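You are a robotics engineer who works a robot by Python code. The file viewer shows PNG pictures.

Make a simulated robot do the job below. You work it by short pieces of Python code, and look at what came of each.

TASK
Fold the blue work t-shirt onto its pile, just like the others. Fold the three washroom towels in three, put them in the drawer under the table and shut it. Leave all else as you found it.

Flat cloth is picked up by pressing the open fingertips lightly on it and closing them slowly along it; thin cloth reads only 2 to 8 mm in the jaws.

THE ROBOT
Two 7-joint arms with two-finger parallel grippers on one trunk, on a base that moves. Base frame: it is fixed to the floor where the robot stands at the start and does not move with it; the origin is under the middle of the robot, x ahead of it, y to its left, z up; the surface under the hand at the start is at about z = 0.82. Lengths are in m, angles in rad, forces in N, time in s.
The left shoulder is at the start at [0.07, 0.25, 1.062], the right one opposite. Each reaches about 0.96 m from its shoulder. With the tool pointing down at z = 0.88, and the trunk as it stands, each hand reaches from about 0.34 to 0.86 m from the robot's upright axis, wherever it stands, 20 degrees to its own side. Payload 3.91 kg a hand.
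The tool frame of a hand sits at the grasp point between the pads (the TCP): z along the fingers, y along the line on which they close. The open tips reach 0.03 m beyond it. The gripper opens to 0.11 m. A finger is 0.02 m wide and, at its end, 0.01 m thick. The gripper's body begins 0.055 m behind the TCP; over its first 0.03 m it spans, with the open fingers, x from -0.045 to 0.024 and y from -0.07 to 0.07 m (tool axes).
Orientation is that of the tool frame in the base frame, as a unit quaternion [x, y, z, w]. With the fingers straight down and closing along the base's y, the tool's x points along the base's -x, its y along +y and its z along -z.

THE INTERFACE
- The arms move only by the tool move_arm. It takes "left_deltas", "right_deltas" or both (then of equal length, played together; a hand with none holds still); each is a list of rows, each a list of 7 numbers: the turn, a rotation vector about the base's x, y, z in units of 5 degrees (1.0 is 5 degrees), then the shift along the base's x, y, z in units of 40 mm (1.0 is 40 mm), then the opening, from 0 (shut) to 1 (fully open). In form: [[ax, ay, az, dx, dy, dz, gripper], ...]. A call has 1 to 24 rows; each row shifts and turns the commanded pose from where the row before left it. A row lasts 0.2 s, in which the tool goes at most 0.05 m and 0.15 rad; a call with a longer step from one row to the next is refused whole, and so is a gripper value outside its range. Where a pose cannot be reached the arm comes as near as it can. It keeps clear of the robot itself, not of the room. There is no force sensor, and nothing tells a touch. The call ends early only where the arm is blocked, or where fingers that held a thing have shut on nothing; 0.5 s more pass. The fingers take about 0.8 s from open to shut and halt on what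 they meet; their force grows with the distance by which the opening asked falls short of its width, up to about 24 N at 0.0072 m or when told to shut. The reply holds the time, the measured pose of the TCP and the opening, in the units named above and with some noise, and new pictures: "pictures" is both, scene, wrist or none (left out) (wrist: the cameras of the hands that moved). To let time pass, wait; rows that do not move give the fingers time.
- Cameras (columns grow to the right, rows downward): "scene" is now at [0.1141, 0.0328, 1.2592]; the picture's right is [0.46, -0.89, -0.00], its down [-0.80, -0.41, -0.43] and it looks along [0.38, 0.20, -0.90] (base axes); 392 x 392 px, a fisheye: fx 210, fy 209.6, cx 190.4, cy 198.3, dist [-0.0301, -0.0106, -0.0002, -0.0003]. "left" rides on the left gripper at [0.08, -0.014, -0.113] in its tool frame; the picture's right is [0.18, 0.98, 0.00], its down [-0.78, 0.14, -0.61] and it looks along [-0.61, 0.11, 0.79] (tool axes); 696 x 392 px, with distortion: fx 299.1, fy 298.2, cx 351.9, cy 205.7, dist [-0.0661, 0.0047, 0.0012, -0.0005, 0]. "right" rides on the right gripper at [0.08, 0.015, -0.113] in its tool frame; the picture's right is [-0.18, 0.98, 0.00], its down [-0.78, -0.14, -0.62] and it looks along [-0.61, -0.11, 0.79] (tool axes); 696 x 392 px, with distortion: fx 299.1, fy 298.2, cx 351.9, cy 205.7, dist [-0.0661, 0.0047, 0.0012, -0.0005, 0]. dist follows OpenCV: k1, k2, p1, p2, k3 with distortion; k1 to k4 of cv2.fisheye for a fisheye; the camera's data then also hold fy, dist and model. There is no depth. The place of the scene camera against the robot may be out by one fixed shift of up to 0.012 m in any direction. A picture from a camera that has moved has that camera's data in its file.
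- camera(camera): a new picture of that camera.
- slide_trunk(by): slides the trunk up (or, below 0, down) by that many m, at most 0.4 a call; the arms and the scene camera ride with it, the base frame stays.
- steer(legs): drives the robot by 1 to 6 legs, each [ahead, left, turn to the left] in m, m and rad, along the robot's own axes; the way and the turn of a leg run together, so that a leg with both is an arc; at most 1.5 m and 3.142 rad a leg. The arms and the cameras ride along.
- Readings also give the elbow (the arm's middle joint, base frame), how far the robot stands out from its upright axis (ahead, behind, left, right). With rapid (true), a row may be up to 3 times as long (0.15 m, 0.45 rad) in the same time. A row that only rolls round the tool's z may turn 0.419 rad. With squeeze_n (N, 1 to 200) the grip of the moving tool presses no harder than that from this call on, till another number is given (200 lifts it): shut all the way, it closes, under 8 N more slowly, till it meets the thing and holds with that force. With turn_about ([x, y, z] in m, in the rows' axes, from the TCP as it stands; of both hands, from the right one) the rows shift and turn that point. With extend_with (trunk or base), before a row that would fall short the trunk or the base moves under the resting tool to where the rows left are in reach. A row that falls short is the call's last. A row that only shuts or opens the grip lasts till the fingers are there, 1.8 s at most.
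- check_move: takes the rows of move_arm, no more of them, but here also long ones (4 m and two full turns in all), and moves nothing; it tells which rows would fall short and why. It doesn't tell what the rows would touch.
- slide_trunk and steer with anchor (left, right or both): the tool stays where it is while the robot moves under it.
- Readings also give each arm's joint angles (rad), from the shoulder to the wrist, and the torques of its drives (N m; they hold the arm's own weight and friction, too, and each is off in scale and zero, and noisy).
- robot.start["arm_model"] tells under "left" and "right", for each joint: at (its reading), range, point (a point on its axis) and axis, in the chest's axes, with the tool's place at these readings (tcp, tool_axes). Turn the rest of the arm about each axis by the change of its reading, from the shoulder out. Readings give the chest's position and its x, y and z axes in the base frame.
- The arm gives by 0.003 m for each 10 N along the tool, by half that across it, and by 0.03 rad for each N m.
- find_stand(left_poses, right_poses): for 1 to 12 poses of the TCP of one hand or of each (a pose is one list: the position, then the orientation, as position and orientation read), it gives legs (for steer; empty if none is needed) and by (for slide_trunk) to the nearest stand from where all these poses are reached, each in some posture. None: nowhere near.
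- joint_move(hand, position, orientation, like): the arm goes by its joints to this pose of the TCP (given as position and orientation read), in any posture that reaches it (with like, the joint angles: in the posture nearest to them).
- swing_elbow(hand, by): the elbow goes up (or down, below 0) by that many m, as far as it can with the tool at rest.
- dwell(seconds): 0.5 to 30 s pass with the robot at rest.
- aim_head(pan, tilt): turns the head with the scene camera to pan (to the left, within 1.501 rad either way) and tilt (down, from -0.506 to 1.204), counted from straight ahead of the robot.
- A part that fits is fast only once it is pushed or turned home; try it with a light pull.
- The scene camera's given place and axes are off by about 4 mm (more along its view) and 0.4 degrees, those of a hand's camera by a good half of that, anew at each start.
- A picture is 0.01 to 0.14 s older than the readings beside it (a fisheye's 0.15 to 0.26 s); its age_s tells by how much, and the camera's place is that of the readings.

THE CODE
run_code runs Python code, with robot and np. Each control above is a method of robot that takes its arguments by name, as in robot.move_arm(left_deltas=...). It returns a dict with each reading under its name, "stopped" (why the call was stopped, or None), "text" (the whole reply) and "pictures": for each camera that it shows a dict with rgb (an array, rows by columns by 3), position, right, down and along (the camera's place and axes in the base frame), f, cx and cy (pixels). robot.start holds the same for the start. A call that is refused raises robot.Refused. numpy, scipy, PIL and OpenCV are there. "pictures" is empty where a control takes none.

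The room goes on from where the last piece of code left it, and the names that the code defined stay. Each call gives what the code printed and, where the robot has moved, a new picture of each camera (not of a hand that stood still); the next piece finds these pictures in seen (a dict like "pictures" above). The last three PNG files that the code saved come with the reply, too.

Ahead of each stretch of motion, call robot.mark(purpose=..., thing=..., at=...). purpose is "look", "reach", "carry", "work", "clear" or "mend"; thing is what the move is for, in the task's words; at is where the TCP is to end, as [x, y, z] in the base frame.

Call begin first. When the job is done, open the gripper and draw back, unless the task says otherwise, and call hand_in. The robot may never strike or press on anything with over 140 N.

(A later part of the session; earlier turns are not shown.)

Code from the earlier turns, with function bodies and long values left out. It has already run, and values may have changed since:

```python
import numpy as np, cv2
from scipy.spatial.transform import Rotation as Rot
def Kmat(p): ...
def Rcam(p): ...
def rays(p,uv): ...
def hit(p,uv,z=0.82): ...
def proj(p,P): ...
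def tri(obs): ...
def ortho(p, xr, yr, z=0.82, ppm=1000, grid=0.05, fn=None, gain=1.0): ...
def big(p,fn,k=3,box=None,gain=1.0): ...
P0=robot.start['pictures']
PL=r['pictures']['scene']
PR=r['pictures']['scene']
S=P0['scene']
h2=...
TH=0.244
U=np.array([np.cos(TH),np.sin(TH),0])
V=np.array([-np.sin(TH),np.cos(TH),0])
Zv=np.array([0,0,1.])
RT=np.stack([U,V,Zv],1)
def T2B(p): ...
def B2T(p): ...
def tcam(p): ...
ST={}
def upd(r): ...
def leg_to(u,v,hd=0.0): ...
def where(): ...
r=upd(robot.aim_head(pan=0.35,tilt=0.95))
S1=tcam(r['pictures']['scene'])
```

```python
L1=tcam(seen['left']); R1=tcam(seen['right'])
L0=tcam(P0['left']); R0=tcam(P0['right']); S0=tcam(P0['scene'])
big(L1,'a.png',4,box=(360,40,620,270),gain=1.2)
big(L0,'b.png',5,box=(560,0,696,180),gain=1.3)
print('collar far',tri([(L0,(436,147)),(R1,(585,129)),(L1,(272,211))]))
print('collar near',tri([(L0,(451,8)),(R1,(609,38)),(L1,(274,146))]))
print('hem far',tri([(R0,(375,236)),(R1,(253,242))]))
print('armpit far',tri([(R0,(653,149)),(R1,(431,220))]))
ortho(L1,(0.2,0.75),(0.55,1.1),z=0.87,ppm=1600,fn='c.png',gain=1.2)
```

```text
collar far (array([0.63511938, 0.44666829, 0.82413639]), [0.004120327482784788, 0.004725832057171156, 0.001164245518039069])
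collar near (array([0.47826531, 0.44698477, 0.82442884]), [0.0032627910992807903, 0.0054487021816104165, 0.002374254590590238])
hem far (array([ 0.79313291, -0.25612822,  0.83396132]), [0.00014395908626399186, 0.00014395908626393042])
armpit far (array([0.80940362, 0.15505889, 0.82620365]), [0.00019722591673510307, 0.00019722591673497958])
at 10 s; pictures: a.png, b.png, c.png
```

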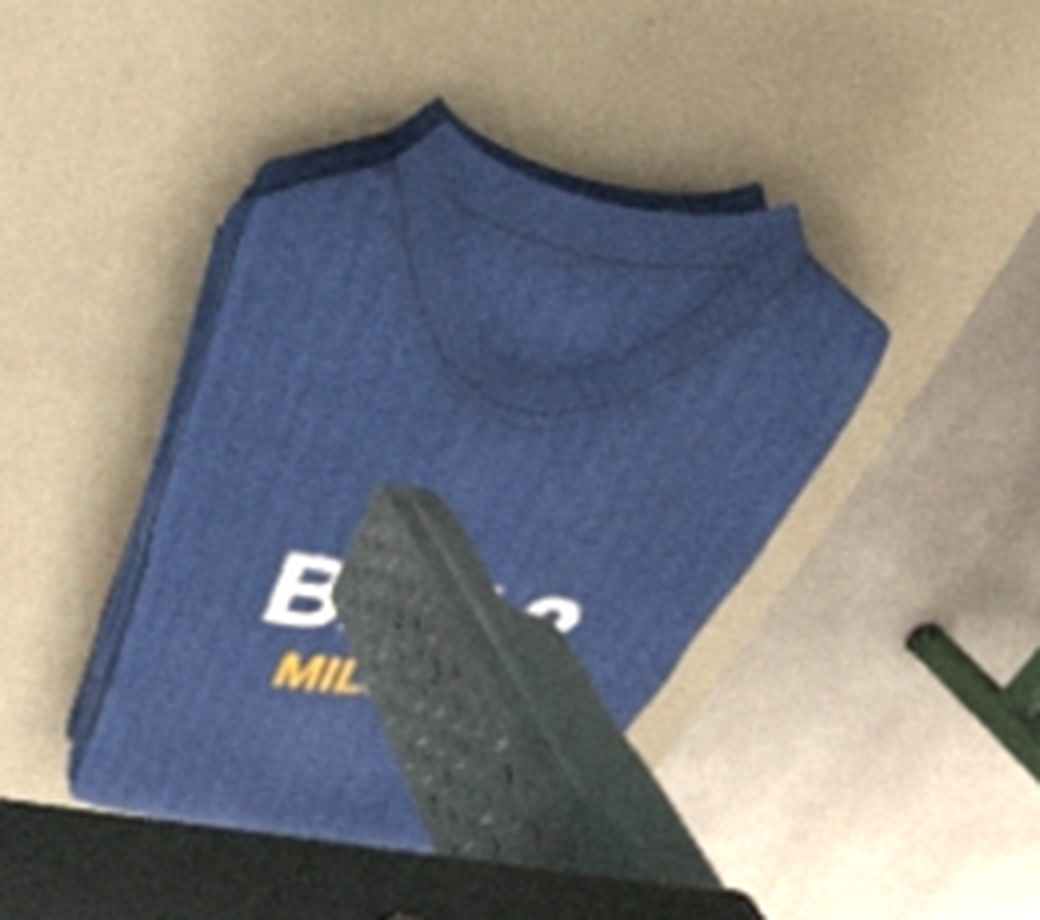

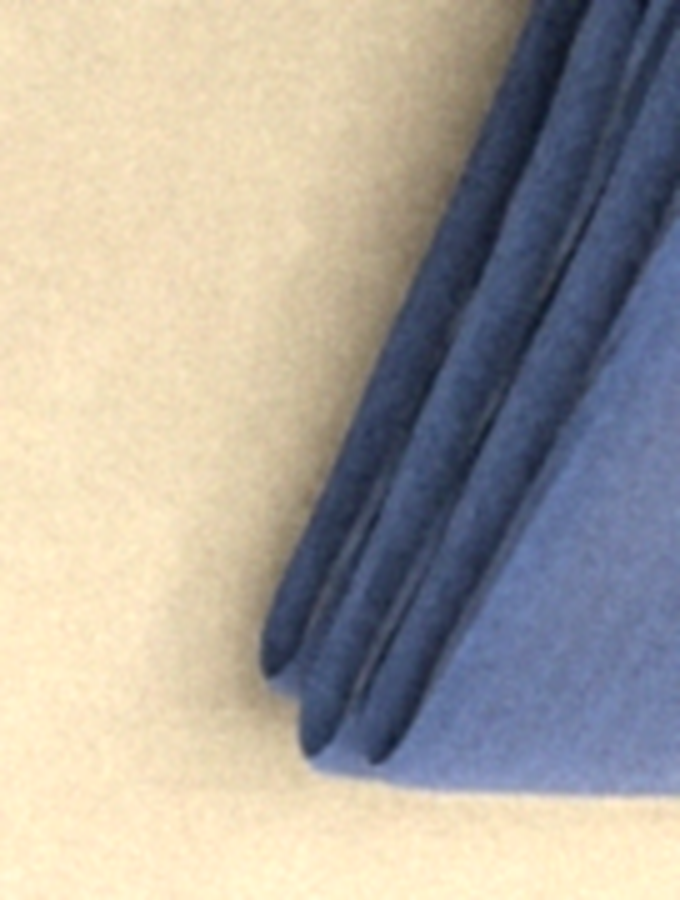

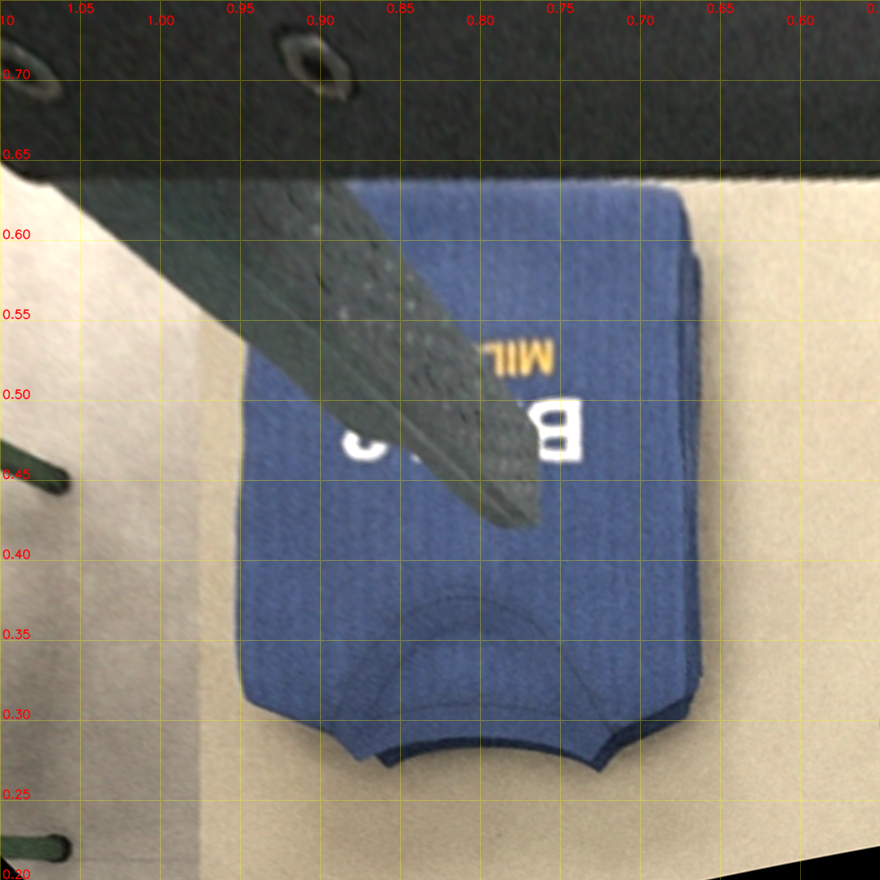

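```python
h3=r'''
from scipy.spatial.transform import Slerp
from scipy.interpolate import PchipInterpolator
R00=np.diag([-1.,1,-1])
def ori(yaw=0,tilt=0,roll=0):
    # degrees, table axes. tilt>0: fingers lean away from the camera side
    return Rot.from_euler('z',yaw,degrees=True)*Rot.from_euler('x',roll,degrees=True)*Rot.from_euler('y',-tilt,degrees=True)*Rot.from_matrix(R00)
RTr=Rot.from_matrix(RT)
def meas(h):
    R=RTr.inv()*Rot.from_quat(ST[h+'_orientation']); return B2T(ST[h+'_position']),R
def tip(h):
    p,R=meas(h); return p+R.apply([0,0,0.03])
CMD={}
def sync(h=None):
    for hh in ([h] if h else ['left','right']):
        p,R=meas(hh); g=CMD[hh][2] if hh in CMD else ST[hh+'_grip_width']/0.11
        CMD[hh]=[p,R,g]
def ctip(h): return CMD[h][0]+CMD[h][1].apply([0,0,0.03])
def W(t,R,w): # waypoint by finger tip place, width in m
    return (np.array(t,float)-R.apply([0,0,0.03]),R,float(np.clip(w/0.11,0,1)))
def rows_of(h,poses):
    p,R,g=CMD[h]; rows=[]
    for q,Q,gg in poses:
        rv=T2B((Q*R.inv()).as_rotvec())/np.radians(5); d=T2B(q-p)/0.04
        rows.append([float(x) for x in (*rv,*d,gg)]); p,R=q,Q
    return rows
def plan(wp,v=0.04,w=0.12,ease=True,n=None):
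    # wp: dict hand -> equal-length lists of waypoints; returns dict hand -> poses per row
    hs=list(wp); full={h:[tuple(CMD[h])]+list(wp[h]) for h in hs}; m=len(full[hs[0]])
    seg=[]
    for i in range(m-1):
        seg.append(max(0.05,max(max(np.linalg.norm(full[h][i+1][0]-full[h][i][0])/v,(full[h][i+1][1]*full[h][i][1].inv()).magnitude()/w) for h in hs)))
    s=np.r_[0,np.cumsum(seg)]
    N=n or int(np.ceil(s[-1]+(1.5 if ease else 0)))
    while True:
        if ease and N>=4:
            wt=np.ones(N); wt[0]=0.55; wt[-1]=0.35; wt[-2]=0.75
        else: wt=np.ones(N)
        ts=np.minimum(np.cumsum(wt)/wt.sum()*s[-1],s[-1]); out={}; ok=True
        for h in hs:
            P=PchipInterpolator(s,np.array([f[0] for f in full[h]]))(ts) if m>2 else full[h][0][0]+np.outer(ts/s[-1],full[h][1][0]-full[h][0][0])
            Rs=Slerp(s,Rot.concatenate([f[1] for f in full[h]]))(ts)
            G=np.interp(ts,s,[f[2] for f in full[h]])
            out[h]=[(P[i],Rs[i],float(np.clip(G[i],0,1))) for i in range(N)]
            rw=np.array(rows_of(h,out[h]))
            if np.linalg.norm(rw[:,3:6],axis=1).max()*0.04>0.0495 or np.linalg.norm(rw[:,:3],axis=1).max()*np.radians(5)>0.148: ok=False
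        if ok: return out
        N+=1
PIC={}
def play(pl,pictures='none',quiet=False,**kw):
    hs=list(pl); N=len(pl[hs[0]]); k=int(np.ceil(N/24)); cut=np.linspace(0,N,k+1).round().astype(int)
    for a,b in zip(cut[:-1],cut[1:]):
        args={h+'_deltas':rows_of(h,pl[h][a:b]) for h in hs}
        r=upd(robot.move_arm(**args,pictures=pictures if b==N else 'none',**kw))
        for h in hs: CMD[h]=list(pl[h][b-1])
        for c,p in r['pictures'].items(): PIC[c]=tcam(p)
        errs={h:(meas(h)[0]-CMD[h][0]) for h in hs}
        if r.get('stopped') or max(np.linalg.norm(e) for e in errs.values())>0.012:
            print('OFF',{h:np.round(e,4) for h,e in errs.items()}); print(r['text'][:600]); 
            raise RuntimeError('move ended short')
    if not quiet:
        for h in hs: print(h,'tip',np.round(tip(h),4),'err mm',np.round(errs[h]*1000,1),'w',ST[h+'_grip_width'])
    return r
def go(pictures='none',v=0.04,w=0.12,n=None,ease=True,kw={},quiet=False,**wp):
    return play(plan(wp,v,w,ease,n),pictures,quiet,**kw)
def chk(**wp):
    r=robot.check_move(**{h+'_deltas':rows_of(h,wp[h]) for h in wp}); print(r['text'][:900]); return r
def snap(c):
    PIC[c]=tcam(robot.camera(camera=c)['pictures'][c]); return PIC[c]
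def mark(purpose,thing,t): robot.mark(purpose=purpose,thing=thing,at=[float(x) for x in T2B(t)])
AM=robot.start['arm_model']
def fk(h,q):
    m=AM[h]; R=np.eye(3); t=np.zeros(3); pts=[];axs=[]
    for i in range(7):
        a=R@np.array(m['axis'][i]); a/=np.linalg.norm(a); p=R@np.array(m['point'][i])+t; pts.append(p); axs.append(a)
        Ri=Rot.from_rotvec(a*(q[i]-m['at'][i])).as_matrix(); R=Ri@R; t=Ri@(t-p)+p
    tcp=R@np.array(m['tcp'])+t; Rt=R@np.array(m['tool_axes']).T
    J=np.array([np.r_[np.cross(a,tcp-p),a] for p,a in zip(pts,axs)]).T
    return tcp,Rt,J,np.array(pts)
'''
open('/workdir/h3.py','w').write(h3); exec(h3)
sync()
ZT=0.824
def arc(p0,uf,t0,t1,w,zend,n=8,hk=0.88,yaw=0):
    R=uf-p0[0]; out=[]
    for k in range(1,n+1):
        a=np.pi*k/n
        out.append(W([uf-R*np.cos(a),p0[1],p0[2]+(zend-p0[2])*k/n+abs(R)*hk*np.sin(a)**1.2],ori(yaw,t0+(t1-t0)*k/n),w))
    return out
for t0,t1 in((20,-20),(20,0)):
    chk(left=[W([0.2,0.275,0.9],ori(0,t0),.04),W([0.2,0.275,ZT],ori(0,t0),.04)]+arc([0.2,0.275,ZT],0.415,t0,t1,0,0.835),
    right=[W([0.32,-0.22,0.9],ori(0,t0),.04),W([0.32,-0.22,ZT],ori(0,t0),.04)]+arc([0.32,-0.22,ZT],0.415,t0,t1,0,0.835))
for h in('left','right'):
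    tcp,Rt,J,pts=fk(h,AM[h]['at']); print(np.round([np.linalg.norm(pts[3]-pts[1]),np.linalg.norm(pts[5]-pts[3]),np.linalg.norm(tcp-pts[5])],3))
```

```text
left hand would fall short: row 1, 2, 3, 4, 10 (row 1: joint 4 at its end (1 is at the shoulder); short by 0.183 m and 0.157 rad; no clear posture reaches the last pose from here; it does with the base 0.1 m ahead and 0.0 to the left; it does with the tool turned by [0.122, -0.506, 0.0] rad about the base axes; with extend_with the robot looks for a place from which the rows are in reach)
left hand would fall short: row 1, 2, 3, 4 (row 1: joint 4 at its end (1 is at the shoulder); short by 0.183 m and 0.157 rad; another posture of the arm reaches the last pose; with extend_with the robot looks for a place from which the rows are in reach)
[0.401 0.371 0.19 ]
[0.401 0.371 0.19 ]
at 10 s; pictures: scene
```

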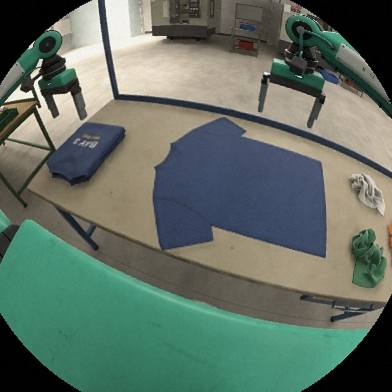

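```python
for q4 in(0.035,0.2,0.4,0.6,2.3,2.513):
    q=list(AM['left']['at']); q[3]=q4; pts=fk('left',q)[3]; print(q4,round(np.linalg.norm(pts[5]-pts[1]),3))
h4=r'''
def stand():
    x,y,h=ST['robot x, y, heading']; b=B2T([x,y,0]); return np.array([b[0],b[1],h-TH,ST['chest position'][2]])
def shifted(wps,st):
    s0=stand(); Rz=Rot.from_euler('z',s0[2]-st[2]); out=[]
    for p,R,g in wps:
        out.append((Rz.apply(p-np.array([st[0],st[1],st[3]]))+np.array([s0[0],s0[1],s0[3]]),Rz*R,g))
    return out
def chk_at(st,**wp):
    print(np.round(st,2),end=' '); return chk(**{h:shifted(w,st) for h,w in wp.items()})
def dists(st,h,wps):
    c,s=np.cos(st[2]),np.sin(st[2]); y=0.25 if h=='left' else -0.25
    sh=np.array([st[0]+0.07*c-y*s,st[1]+0.07*s+y*c,st[3]])
    return np.round([np.linalg.norm(p-R.apply([0,0,0.19])-sh) for p,R,g in wps],2)
'''
open('/workdir/h4.py','w').write(h4); exec(h4)
def near(t0,t1):
    return dict(left=[W([0.2,0.275,0.88],ori(0,t0),.04),W([0.2,0.275,ZT],ori(0,t0),.04)]+arc([0.2,0.275,ZT],0.415,t0,t1,0,0.835),
    right=[W([0.32,-0.22,0.88],ori(0,t0),.04),W([0.32,-0.22,ZT],ori(0,t0),.04)]+arc([0.32,-0.22,ZT],0.415,t0,t1,0,0.835))
for st in([-0.148,0.1,0,1.21],[-0.07,-0.18,0,1.21],[-0.07,-0.2,0.2,1.21],[-0.05,-0.2,0,1.15]):
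  for t in((0,0),(0,-20),(15,-20)):
    wp=near(*t); print(t,dists(st,'left',wp['left'])[[0,1,-1]],dists(st,'right',wp['right'])[[0,1,-1]]); chk_at(st,**wp)
```

```text
0.035 0.771
0.2 0.77
0.4 0.763
0.6 0.748
2.3 0.352
2.513 0.278
(0, 0) [0.31 0.33 0.73] [0.42 0.44 0.61]
[-0.15  0.1   0.    1.21] every row is in reach
(0, -20) [0.31 0.33 0.8 ] [0.42 0.44 0.69]
[-0.15  0.1   0.    1.21] left hand would fall short: row 10 (row 10: joint 4 at its end (1 is at the shoulder); short by 0.056 m and 0.035 rad; no clear posture reaches the last pose from here; it does with the base 0.1 m ahead and 0.0 to the left; it does with the tool turned by [0.122, -0.506, 0.0] rad about the base axes; with extend_with the robot looks for a place from which the rows are in reach)
(15, -20) [0.26 0.29 0.8 ] [0.37 0.39 0.69]
[-0.15  0.1   0.    1.21] left hand would fall short: row 1, 2, 3, 10 (row 1: joint 4 at its end (1 is at the shoulder); short by 0.166 m and 0.105 rad; no clear posture reaches the last pose from here; it does with the base 0.1 m ahead and 0.0 to the left; it does with the tool turned by [0.122, -0.506, 0.0] rad about the base axes; with extend_with the robot looks for a place from which the rows are in reach)
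(0, 0) [0.31 0.33 0.68] [0.4  0.42 0.57]
[-0.07 -0.18  0.    1.21] every row is in reach
(0, -20) [0.31 0.33 0.75] [0.4  0.42 0.64]
[-0.07 -0.18  0.    1.21] every row is in reach
(15, -20) [0.28 0.3  0.75] [0.36 0.38 0.64]
[-0.07 -0.18  0.    1.21] every row is in reach
(0, 0) [0.35 0.37 0.73] [0.36 0.38 0.53]
[-0.07 -0.2   0.2   1.21] every row is in reach
(0, -20) [0.35 0.37 0.8 ] [0.36 0.38 0.6 ]
[-0.07 -0.2   0.2   1.21] left hand would fall short: row 10 (row 10: joint 4 at its end (1 is at the shoulder); short by 0.057 m and 0.035 rad; no clear posture reaches the last pose from here; it does with the base 0.1 m ahead and 0.0 to the left; it does with the tool turned by [0.017, -0.524, 0.0] rad about the base axes; with extend_with the robot looks for a place from which the rows are in reach)
(15, -20) [0.31 0.34 0.8 ] [0.32 0.35 0.6 ]
[-0.07 -0.2   0.2   1.21] left hand would fall short: row 10 (row 10: the arm is stretched; short by 0.047 m and 0.052 rad; no clear posture reaches the last pose from here; it does with the base 0.1 m ahead and 0.0 to the left; it does with the tool turned by [0.017, -0.524, 0.0] rad about the base axes; with extend_with the robot looks for a place from which the rows are in reach)
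(0, 0) [0.29 0.31 0.66] [0.38 0.39 0.55]
[-0.05 -0.2   0.    1.15] every row is in reach
(0, -20) [0.29 0.31 0.73] [0.38 0.39 0.62]
[-0.05 -0.2   0.    1.15] every row is in reach
(15, -20) [0.26 0.28 0.73] [0.34 0.35 0.62]
[-0.05 -0.2   0.    1.15] left hand would fall short: row 1, 2 (row 1: joint 4 at its end (1 is at the shoulder); short by 0.05 m and 0.035 rad; another posture of the arm reaches the last pose; with extend_with the robot looks for a place from which the rows are in reach)
at 10 s; pictures: scene
```

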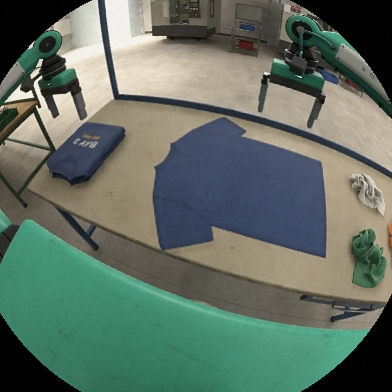

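```python
mark('reach','blue work t-shirt',[0.205,0.272,0.905])
r=go(left=[W([0.23,0.36,1.02],ori(0,0),.07),W([0.205,0.272,0.875],ori(0,0),.04)],right=[W([0.35,-0.14,1.02],ori(0,0),.07),W([0.322,-0.222,0.875],ori(0,0),.04)],pictures='both')
where(); L2,R2=PIC['left'],PIC['right']
ortho(L2,(0.12,0.42),(0.1,0.5),z=ZT,ppm=2000,grid=0.02,fn='a.png')
ortho(R2,(0.22,0.52),(-0.42,-0.02),z=ZT,ppm=2000,grid=0.02,fn='b.png')
```

```text
left tip [0.203  0.2716 0.8764] err mm [-2.  -0.2  1.4] w 0.0391
right tip [ 0.3207 -0.2225  0.8763] err mm [-1.2 -0.6  1.3] w 0.0391
base T [-0.148  0.1  ] -0.006 chest z 1.2108 t 13.6
left [0.203  0.2718 0.9064] w 0.0391 z [-0.   -0.01 -1.  ] y [-0.    1.   -0.01] q [ 1.77  0.74 -2.21  2.42  1.27 -1.13  1.71] elb [0.22 0.61 1.26]
right [ 0.3208 -0.2226  0.9063] w 0.0391 z [-0.  0. -1.] y [-0.  1.  0.] q [ 1.5   1.14 -1.82  2.1  -1.75  1.32 -2.16] elb [ 0.1  -0.51  1.19]
at 14 s; pictures: scene, right, left, a.png, b.png
```

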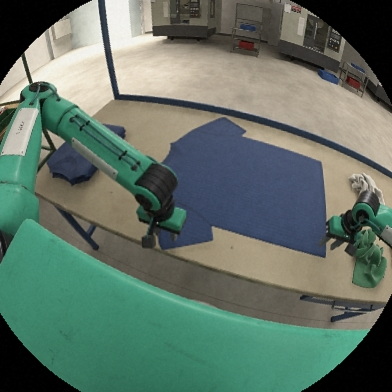

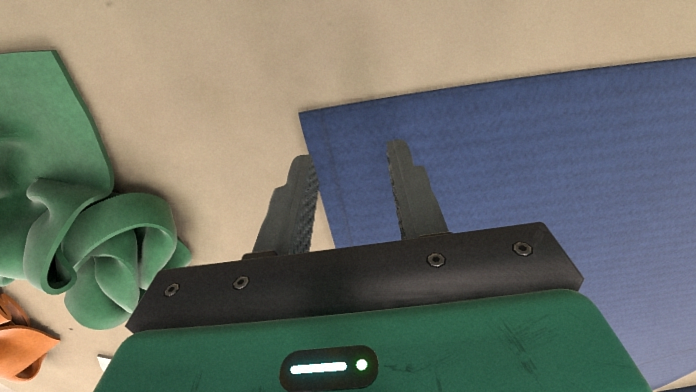

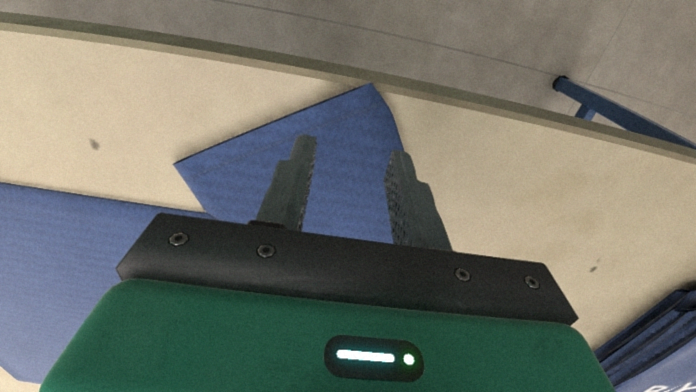

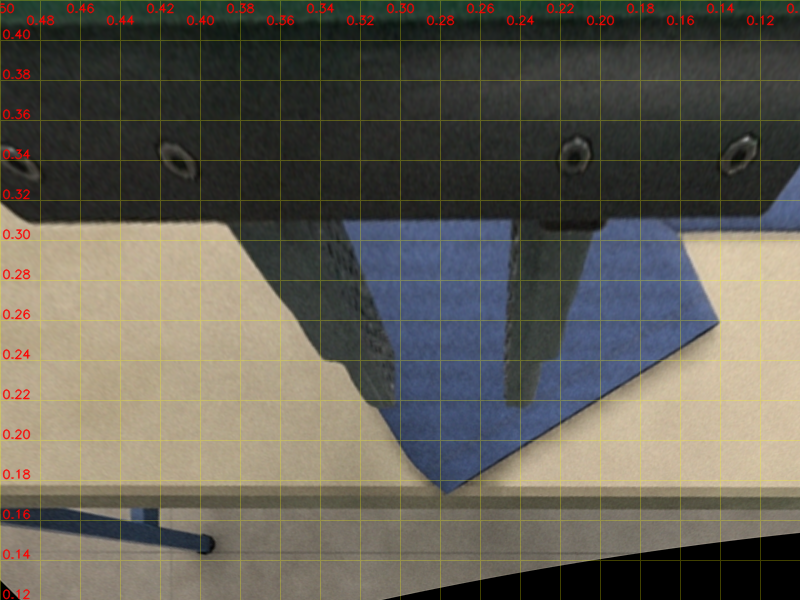

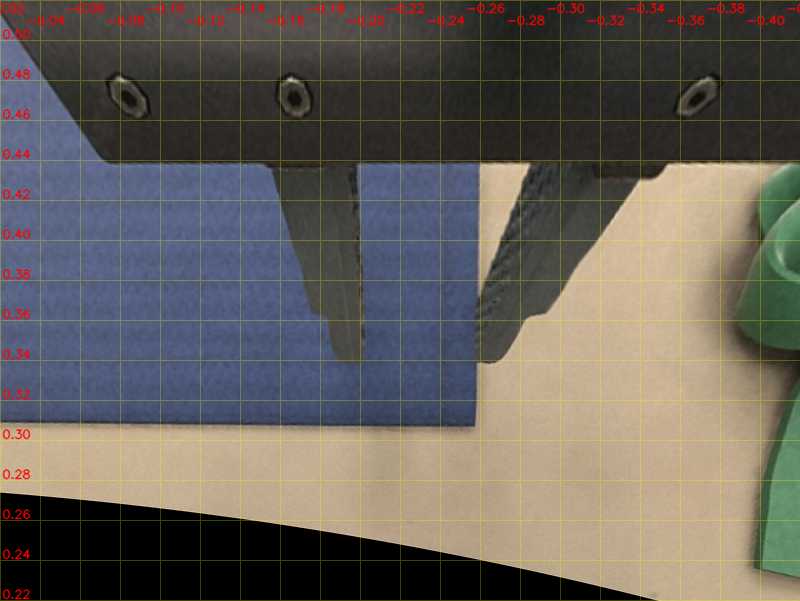

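```python
print('spot',tri([(L1,(343,62)),(L2,(594,268))]))
print('hem near',tri([(R1,(132,2)),(R2,(299,112))]))
print('green corner',tri([(R2,(52,51)),(S1,(1060/3-.33,847/3-.33))]))
for z in(0.815,0.82,0.825,0.83):
    print(z,hit(R2,(299,112),z).round(4),hit(R1,(132,2),z).round(4),hit(L2,(594,268),z).round(4),hit(L1,(343,62),z).round(4))
big(L2,'a.png',4,box=(150,60,480,270))
big(R2,'b.png',4,box=(0,30,450,330))
tq0={h:np.array(ST[h+'_joint torques']) for h in('left','right')}; print(tq0)
```

```text
spot (array([0.30891179, 0.54928047, 0.82273648]), [0.0009938489975989157, 0.000993848997598837])
hem near (array([ 0.30579627, -0.25494473,  0.82430488]), [0.0016673546160330007, 0.00166735461603304])
green corner (array([ 0.23592615, -0.40773879,  0.81580778]), [0.00016955155905302408, 0.00016955155905314936])
0.815 [[ 0.3101 -0.2585  0.815 ]] [[ 0.304  -0.2593  0.815 ]] [[0.3151 0.5609 0.815 ]] [[0.3115 0.5489 0.815 ]]
0.82 [[ 0.3084 -0.2573  0.82  ]] [[ 0.3045 -0.2561  0.82  ]] [[0.3104 0.5535 0.82  ]] [[0.3104 0.5488 0.82  ]]
0.825 [[ 0.3068 -0.2561  0.825 ]] [[ 0.3049 -0.2529  0.825 ]] [[0.3057 0.5461 0.825 ]] [[0.3093 0.5488 0.825 ]]
0.83 [[ 0.3051 -0.2549  0.83  ]] [[ 0.3054 -0.2498  0.83  ]] [[0.301  0.5387 0.83  ]] [[0.3082 0.5488 0.83  ]]
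{'left': array([16.85, -0.66,  6.39,  4.08, -0.03,  0.17, -0.14]), 'right': array([15.35, -0.41, 11.02,  1.71,  0.05,  0.21, -0.21])}
at 14 s; pictures: a.png, b.png
```

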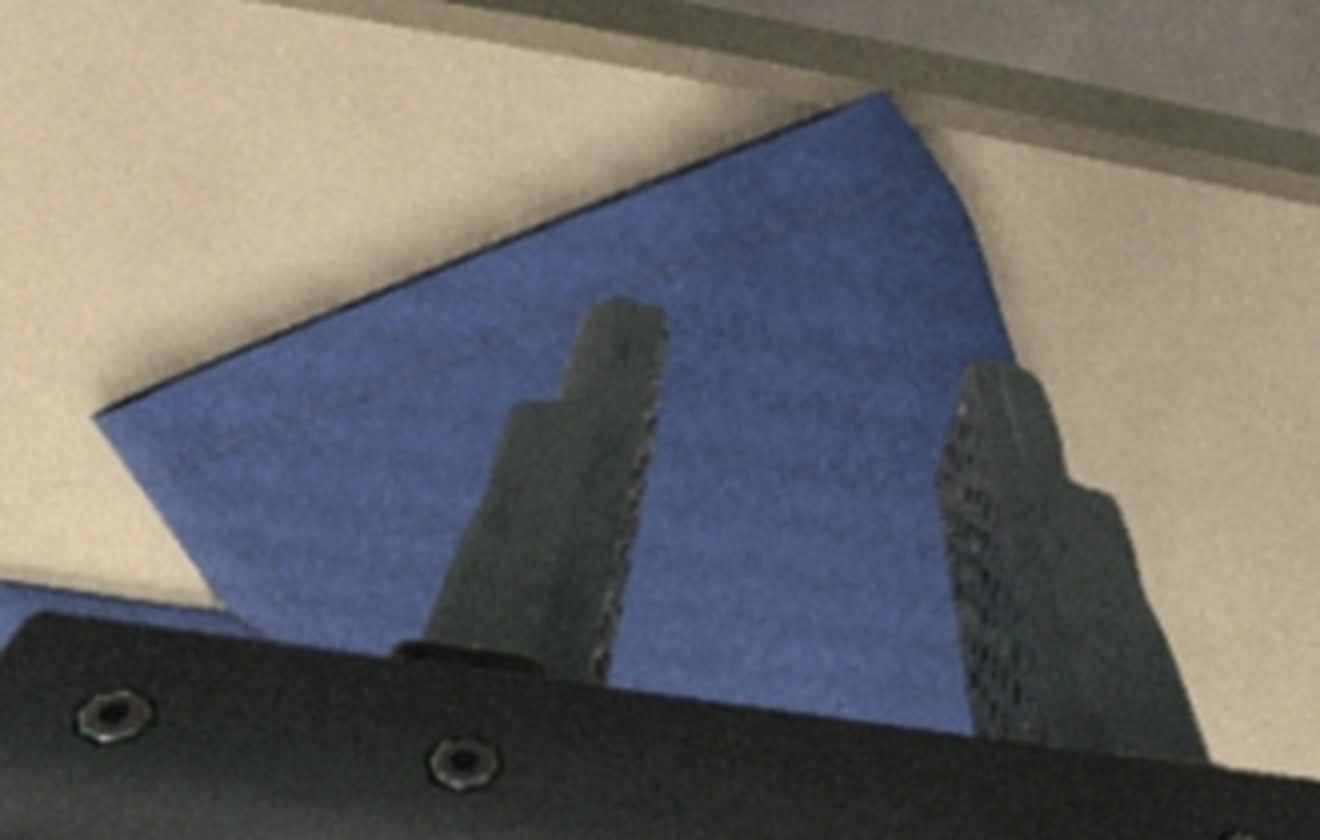

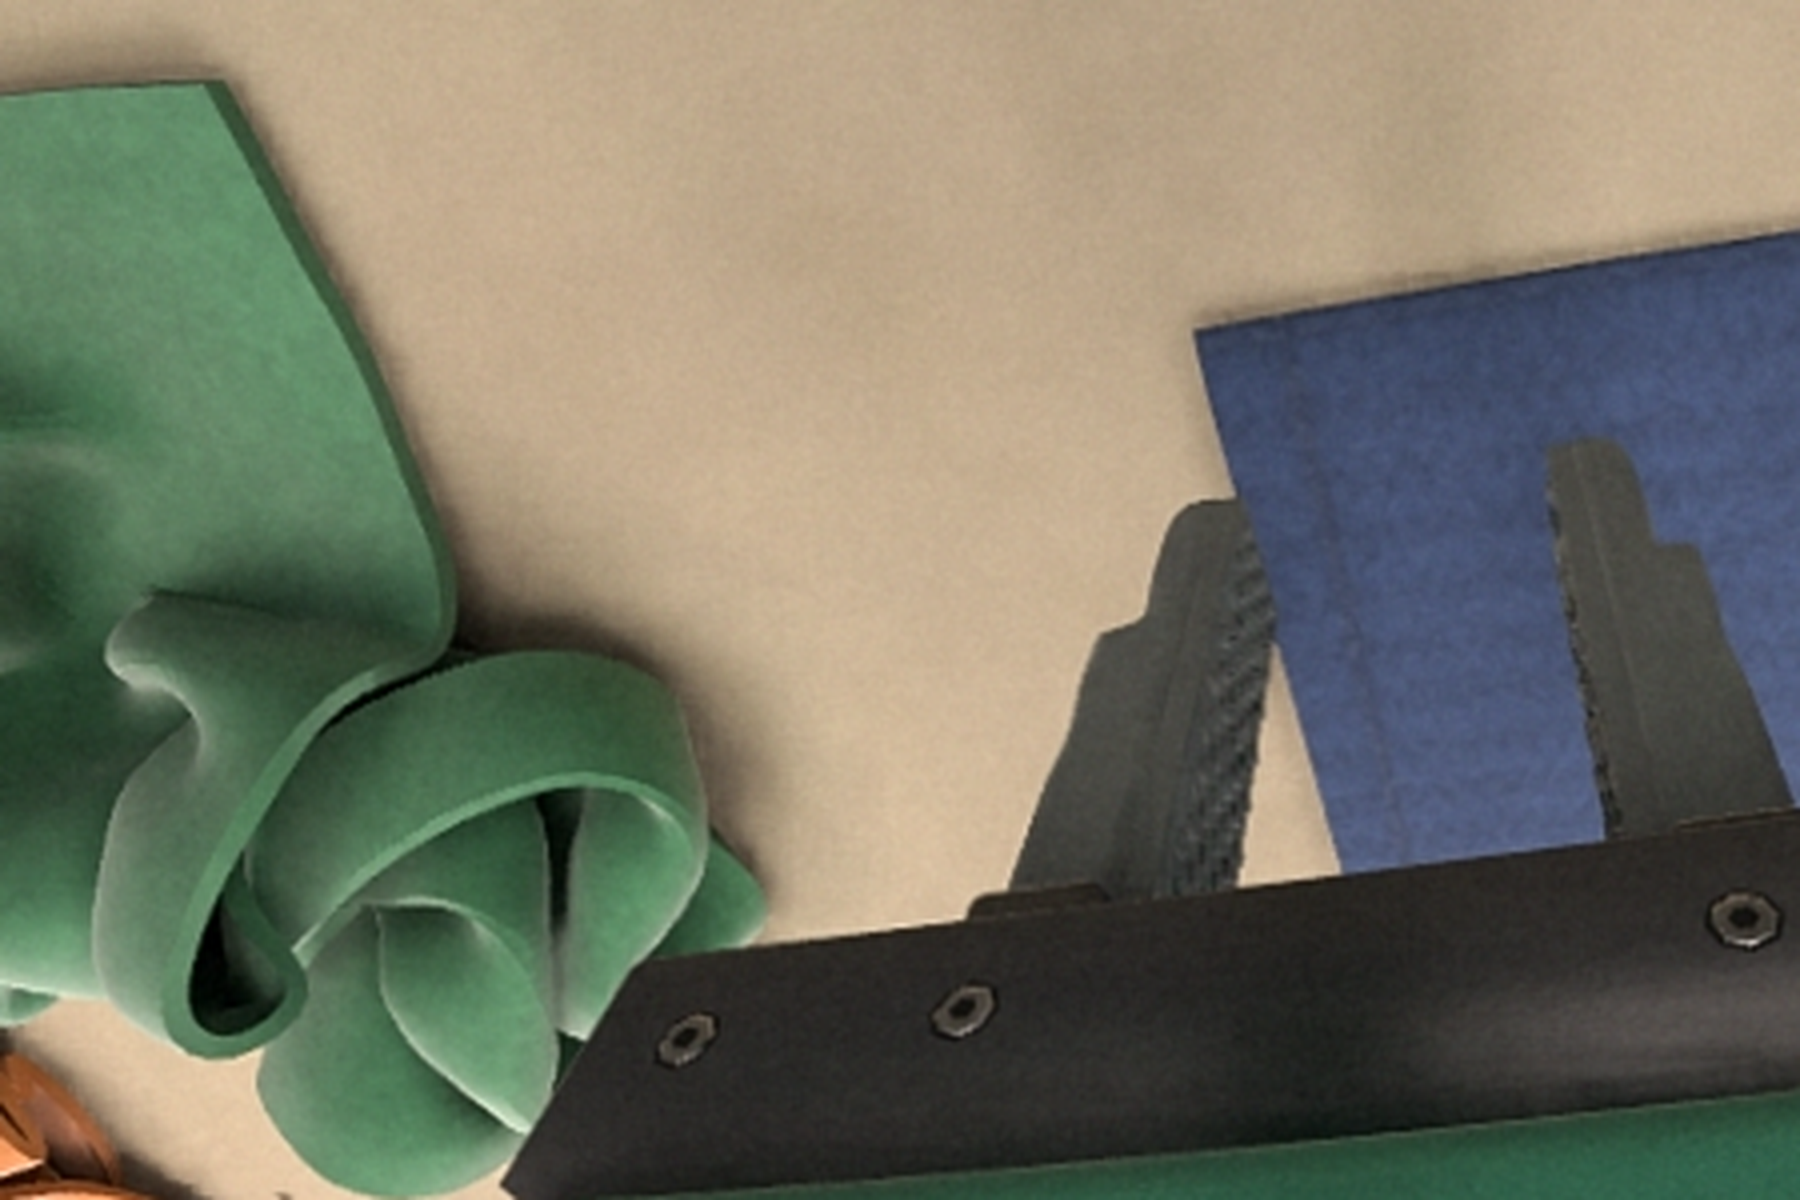

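```python
h5=r'''
def force(h,t0):
    q=ST[h+'_joint angles']; J=fk(h,q)[2]; dt=np.array(ST[h+'_joint torques'])-t0
    F=np.linalg.lstsq(J[:3].T[:4],-dt[:4],rcond=None)[0]   # force on the tool, chest axes
    return F
def tq(h): return np.array(ST[h+'_joint torques'])
'''
open('/workdir/h5.py','w').write(h5); exec(h5)
ZT=0.822
mark('reach','blue work t-shirt',[0.204,0.268,0.851])
go(left=[W([0.204,0.268,0.829],ori(),.04)],right=[W([0.325,-0.222,0.829],ori(),.04)],v=0.02)
tq0={h:tq(h) for h in('left','right')}; print(tq0)
for z in(0.824,0.820):
    go(left=[W([0.204,0.268,z],ori(),.04)],right=[W([0.325,-0.222,z],ori(),.04)],n=1)
    print(z,{h:(force(h,tq0[h]).round(1),(tq(h)-tq0[h]).round(2)) for h in tq0})
```

```text
left tip [0.2024 0.2676 0.8307] err mm [-1.6 -0.3  1.7] w 0.0391
right tip [ 0.3244 -0.2229  0.8298] err mm [-0.5 -1.   0.8] w 0.0391
{'left': array([ 1.702e+01,  1.000e-02,  5.760e+00,  4.850e+00,  5.000e-02,
        3.600e-01, -6.000e-02]), 'right': array([ 1.588e+01,  3.100e-01,  1.086e+01,  2.140e+00, -1.000e-02,
        1.500e-01, -1.700e-01])}
left tip [0.202  0.2667 0.8253] err mm [-2.  -1.2  1.3] w 0.0391
right tip [ 0.3241 -0.2226  0.8247] err mm [-0.8 -0.7  0.7] w 0.0391
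0.824 {'left': (array([ 1. , -3.1, -4. ]), array([ 0.4 ,  1.19,  0.34,  0.63, -0.05, -0.18,  0.01])), 'right': (array([-0.3, -0.9,  1.3]), array([-0.21, -0.5 , -0.46,  0.07, -0.03,  0.  ,  0.03]))}
left tip [0.2019 0.267  0.8243] err mm [-2.2 -0.8  4.3] w 0.0391
right tip [ 0.3237 -0.2229  0.8238] err mm [-1.3 -0.9  3.8] w 0.0389
0.82 {'left': (array([ 2.4, -1.6,  6.3]), array([-2.76,  0.37, -2.38,  0.03,  0.39, -0.14, -0.02])), 'right': (array([-1.7, -0.6,  9.4]), array([-3.19, -0.48, -2.55, -1.07, -0.01,  0.05,  0.03]))}
at 16 s; pictures: scene, right, left
```

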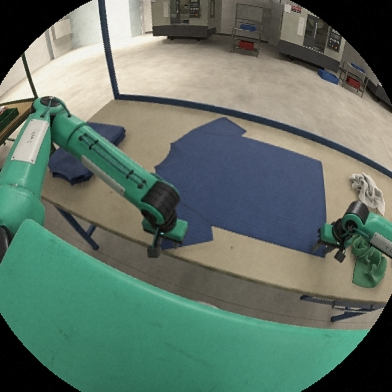

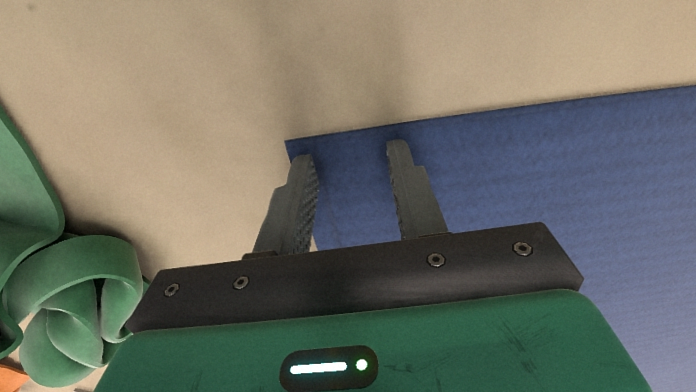

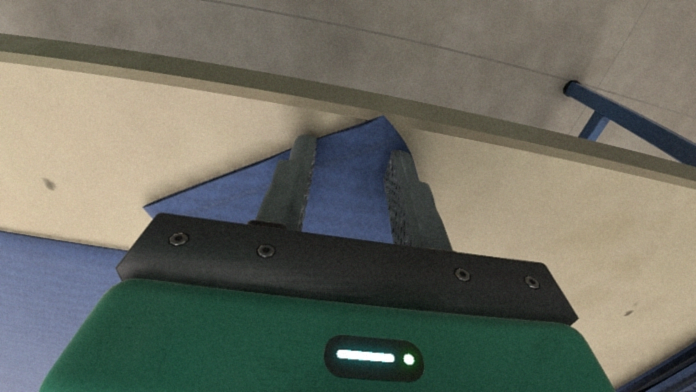

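```python
mark('work','blue work t-shirt',[0.204,0.268,0.851])
r=go(left=[W([0.204,0.268,0.821],ori(),0)],right=[W([0.325,-0.208,0.821],ori(),0)],n=7,ease=False,pictures='wrist')
big(PIC['left'],'a.png',4,box=(200,60,500,270))
big(PIC['right'],'b.png',4,box=(200,60,500,270))
```

```text
left tip [0.2023 0.2666 0.8248] err mm [-1.6 -1.2  3.8] w 0.005
right tip [ 0.3241 -0.2099  0.8239] err mm [-1.1 -1.9  2.9] w 0.0066
at 18 s; pictures: scene, right, left, a.png, b.png
```

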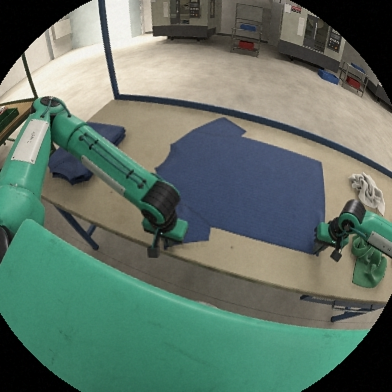

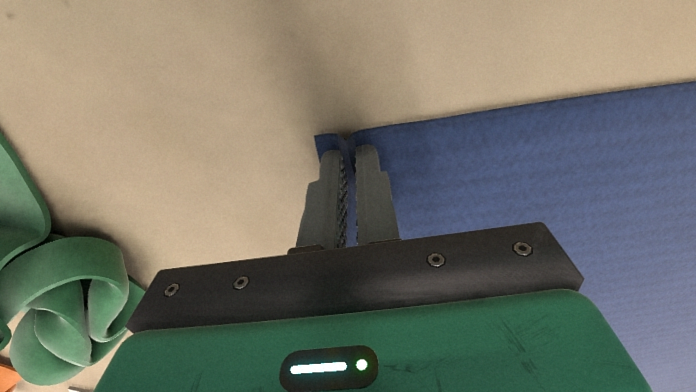

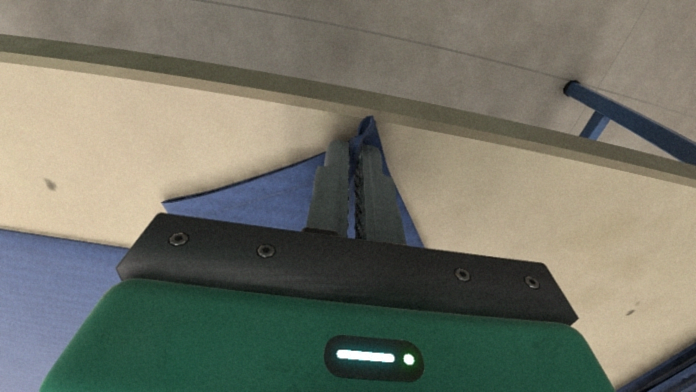

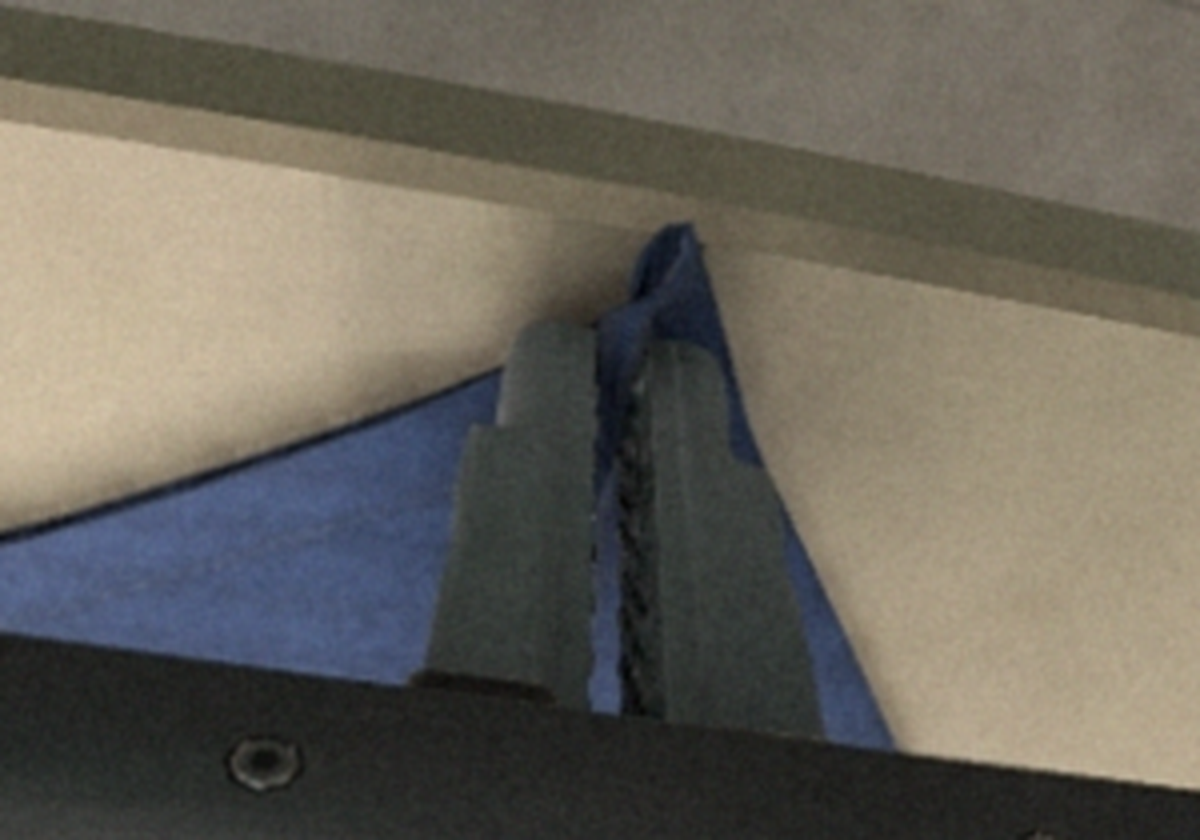

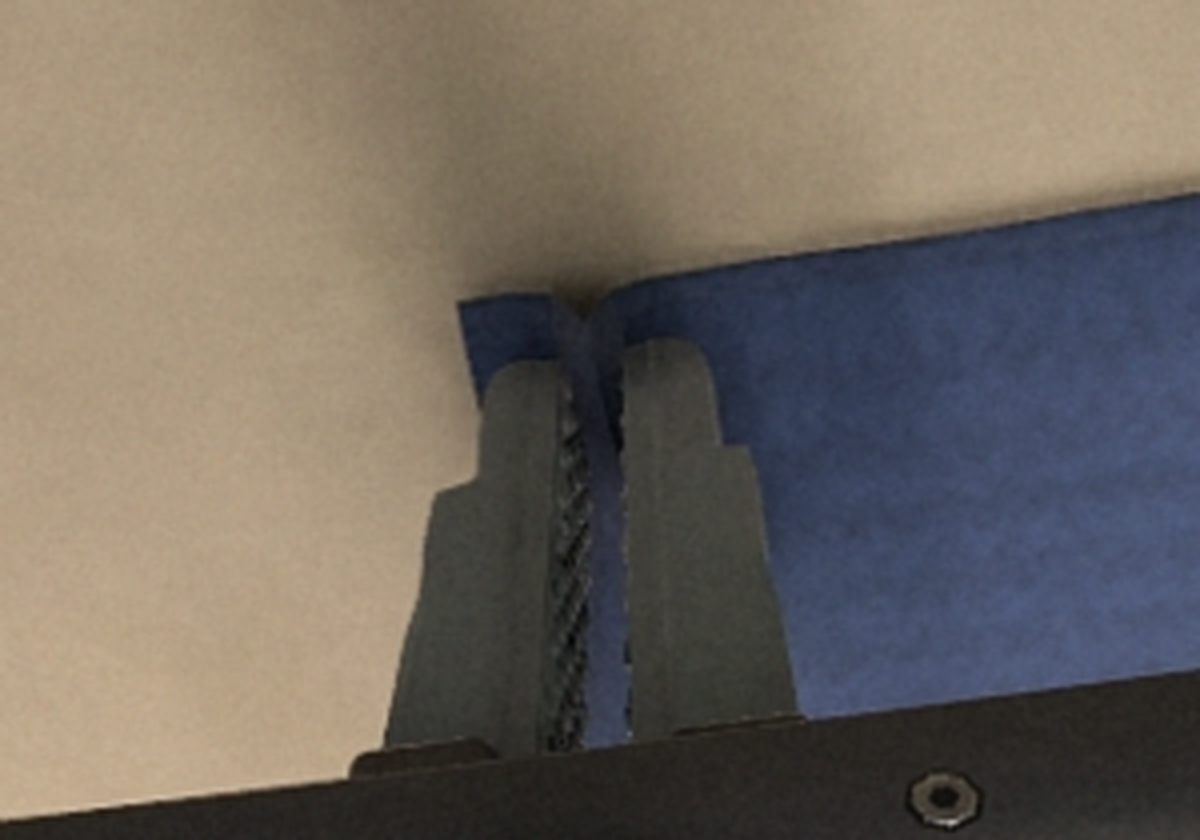

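```python
def arc2(p0,uf,t0,t1,zend,ks,n=8,hk=0.88,yaw=0,w=0):
    A=arc(p0,uf,t0,t1,w,zend,n,hk,yaw); return [A[k-1] for k in ks]
pL=[0.204,0.268,0.824]; pR=[0.325,-0.208,0.824]
mark('work','blue work t-shirt',[0.413,0.268,1.04])
r=go(left=arc2(pL,0.413,0,-30,0.836,[1,2,3,4]),right=arc2(pR,0.413,0,-30,0.836,[1,2,3,4]),v=0.028,pictures='both')
big(PIC['scene'],'a.png',4,box=(60,80,392,300))
where()
for st in([0.0,0.05,0,1.21],[0.0,0.05,0,1.12]):
    chk_at(st,left=arc2(pL,0.413,0,-30,0.836,[4,5,6,7,8]),right=arc2(pR,0.413,0,-30,0.836,[4,5,6,7,8]))
```

```text
left tip [0.4112 0.2667 1.015 ] err mm [-1.8 -1.3  1.1] w 0.0034
right tip [ 0.4119 -0.2091  0.908 ] err mm [-1.1 -1.2  0.6] w 0.0064
base T [-0.148  0.1  ] -0.006 chest z 1.2112 t 21.0
left [0.4189 0.2667 1.044 ] w 0.0034 z [-0.26 -0.   -0.97] y [-0.  1. -0.] q [ 1.86  0.61 -1.93  1.67  2.   -1.51  0.97] elb [0.25 0.56 1.3 ]
right [ 0.4197 -0.2092  0.937 ] w 0.0064 z [-0.26  0.   -0.97] y [-0.  1.  0.] q [ 1.56  0.87 -1.78  1.64 -1.42  1.54 -2.39] elb [ 0.19 -0.45  1.2 ]
[0.   0.05 0.   1.21] every row is in reach
[0.   0.05 0.   1.12] every row is in reach
at 22 s; pictures: scene, right, left, a.png
```

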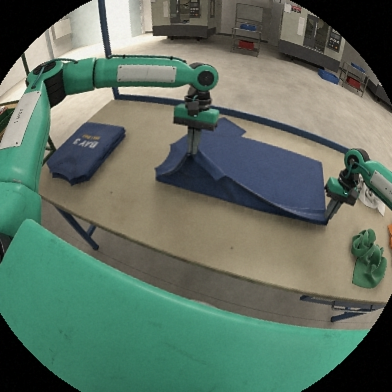

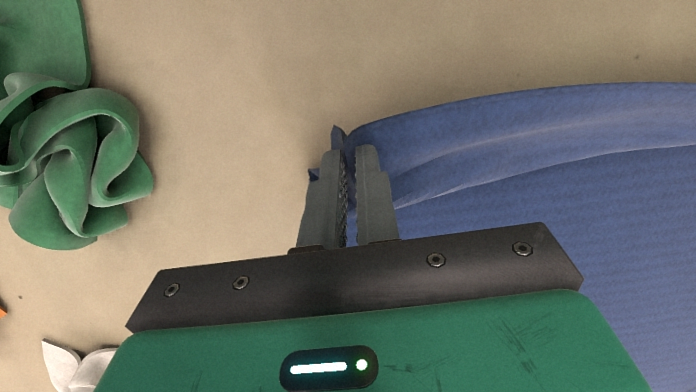

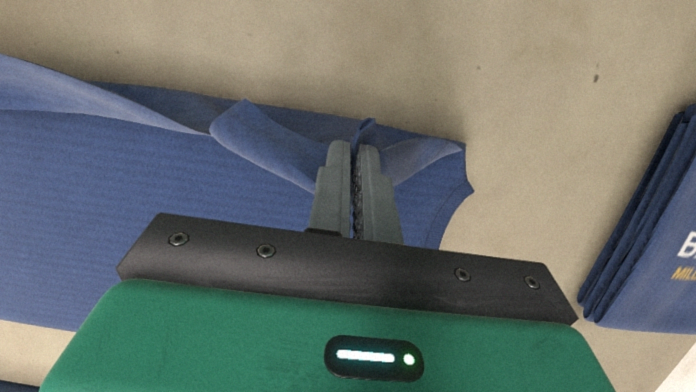

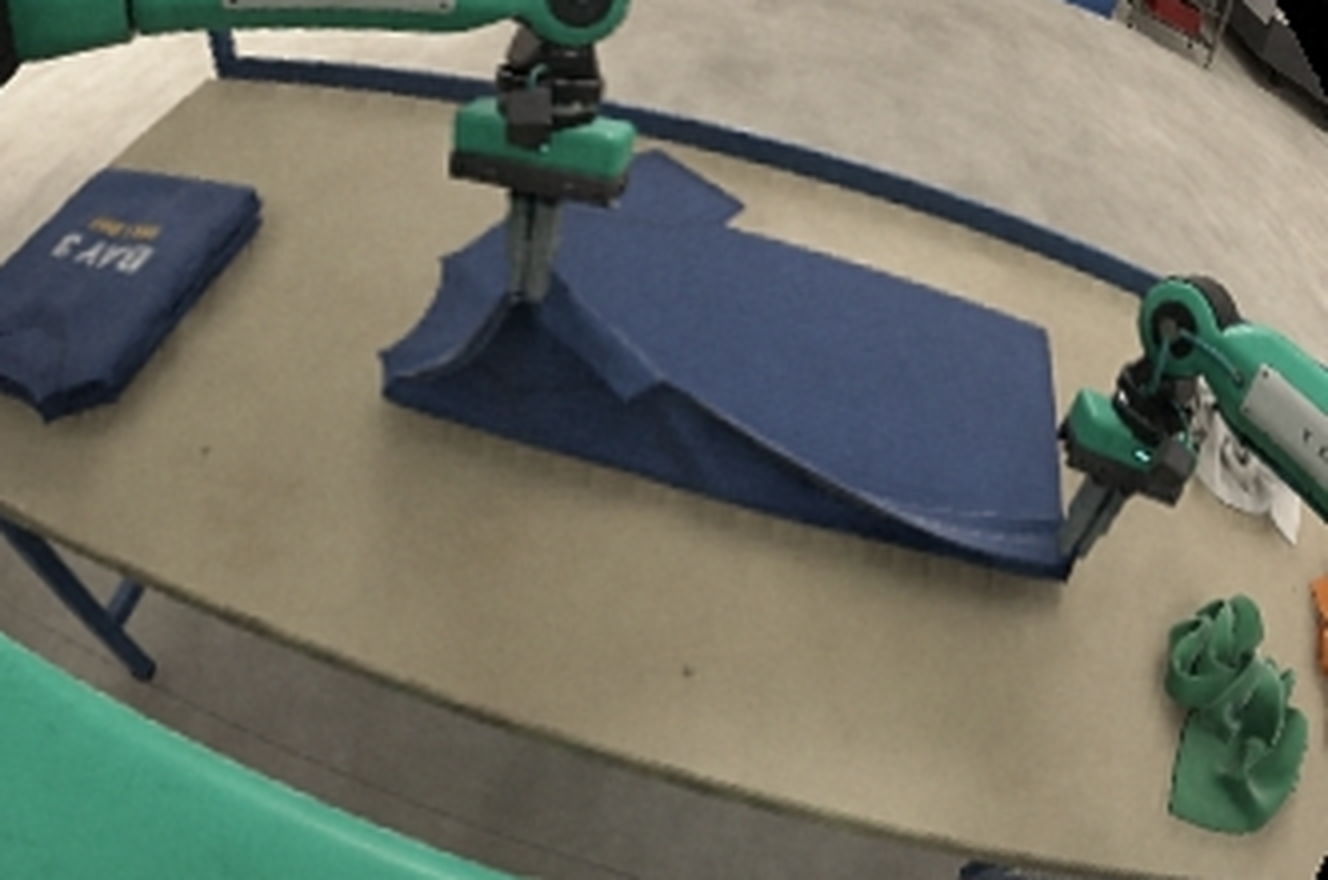

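```python
for st in([0.0,0.03,-0.12,1.12],[0.0,0.03,-0.12,1.06],[0.0,0.05,-0.2,1.08]):
    chk_at(st,left=arc2(pL,0.413,0,-40,0.836,[4,5,6,7,8]),right=arc2(pR,0.413,0,-40,0.836,[4,5,6,7,8]))
    for t in(10,15,20):
        wl=[W([0.8,0.268,0.95],ori(0,t),.04),W([0.908,0.268,0.87],ori(0,t),.04),W([0.908,0.268,0.822],ori(0,t),.04)]
        wr=[W([0.7,-0.222,0.95],ori(0,t),.04),W([0.787,-0.222,0.87],ori(0,t),.04),W([0.787,-0.222,0.822],ori(0,t),.04)]
        print('   far',t,dists(st,'left',wl),dists(st,'right',wr),end=' '); chk_at(st,left=wl,right=wr)
```

```text
[ 0.    0.03 -0.12  1.12] every row is in reach
   far 10 [0.66 0.77 0.77] [0.62 0.71 0.71] [ 0.    0.03 -0.12  1.12] left hand would fall short: row 3 (row 3: the arm is stretched; short by 0.012 m and 0.0 rad; the last pose is in reach with the trunk moved by -0.05 m; with extend_with the robot looks for a place from which the rows are in reach)
   far 15 [0.65 0.75 0.76] [0.61 0.69 0.7 ] [ 0.    0.03 -0.12  1.12] every row is in reach
   far 20 [0.63 0.73 0.74] [0.59 0.67 0.68] [ 0.    0.03 -0.12  1.12] every row is in reach
[ 0.    0.03 -0.12  1.06] every row is in reach
   far 10 [0.67 0.77 0.77] [0.63 0.71 0.71] [ 0.    0.03 -0.12  1.06] every row is in reach
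   far 15 [0.65 0.75 0.75] [0.61 0.69 0.69] [ 0.    0.03 -0.12  1.06] every row is in reach
   far 20 [0.63 0.73 0.73] [0.59 0.67 0.67] [ 0.    0.03 -0.12  1.06] every row is in reach
[ 0.    0.05 -0.2   1.08] every row is in reach
   far 10 [0.65 0.75 0.75] [0.65 0.73 0.73] [ 0.    0.05 -0.2   1.08] every row is in reach
   far 15 [0.63 0.73 0.73] [0.63 0.71 0.71] [ 0.    0.05 -0.2   1.08] every row is in reach
   far 20 [0.61 0.71 0.72] [0.61 0.69 0.69] [ 0.    0.05 -0.2   1.08] every row is in reach
at 22 s; pictures: scene
```

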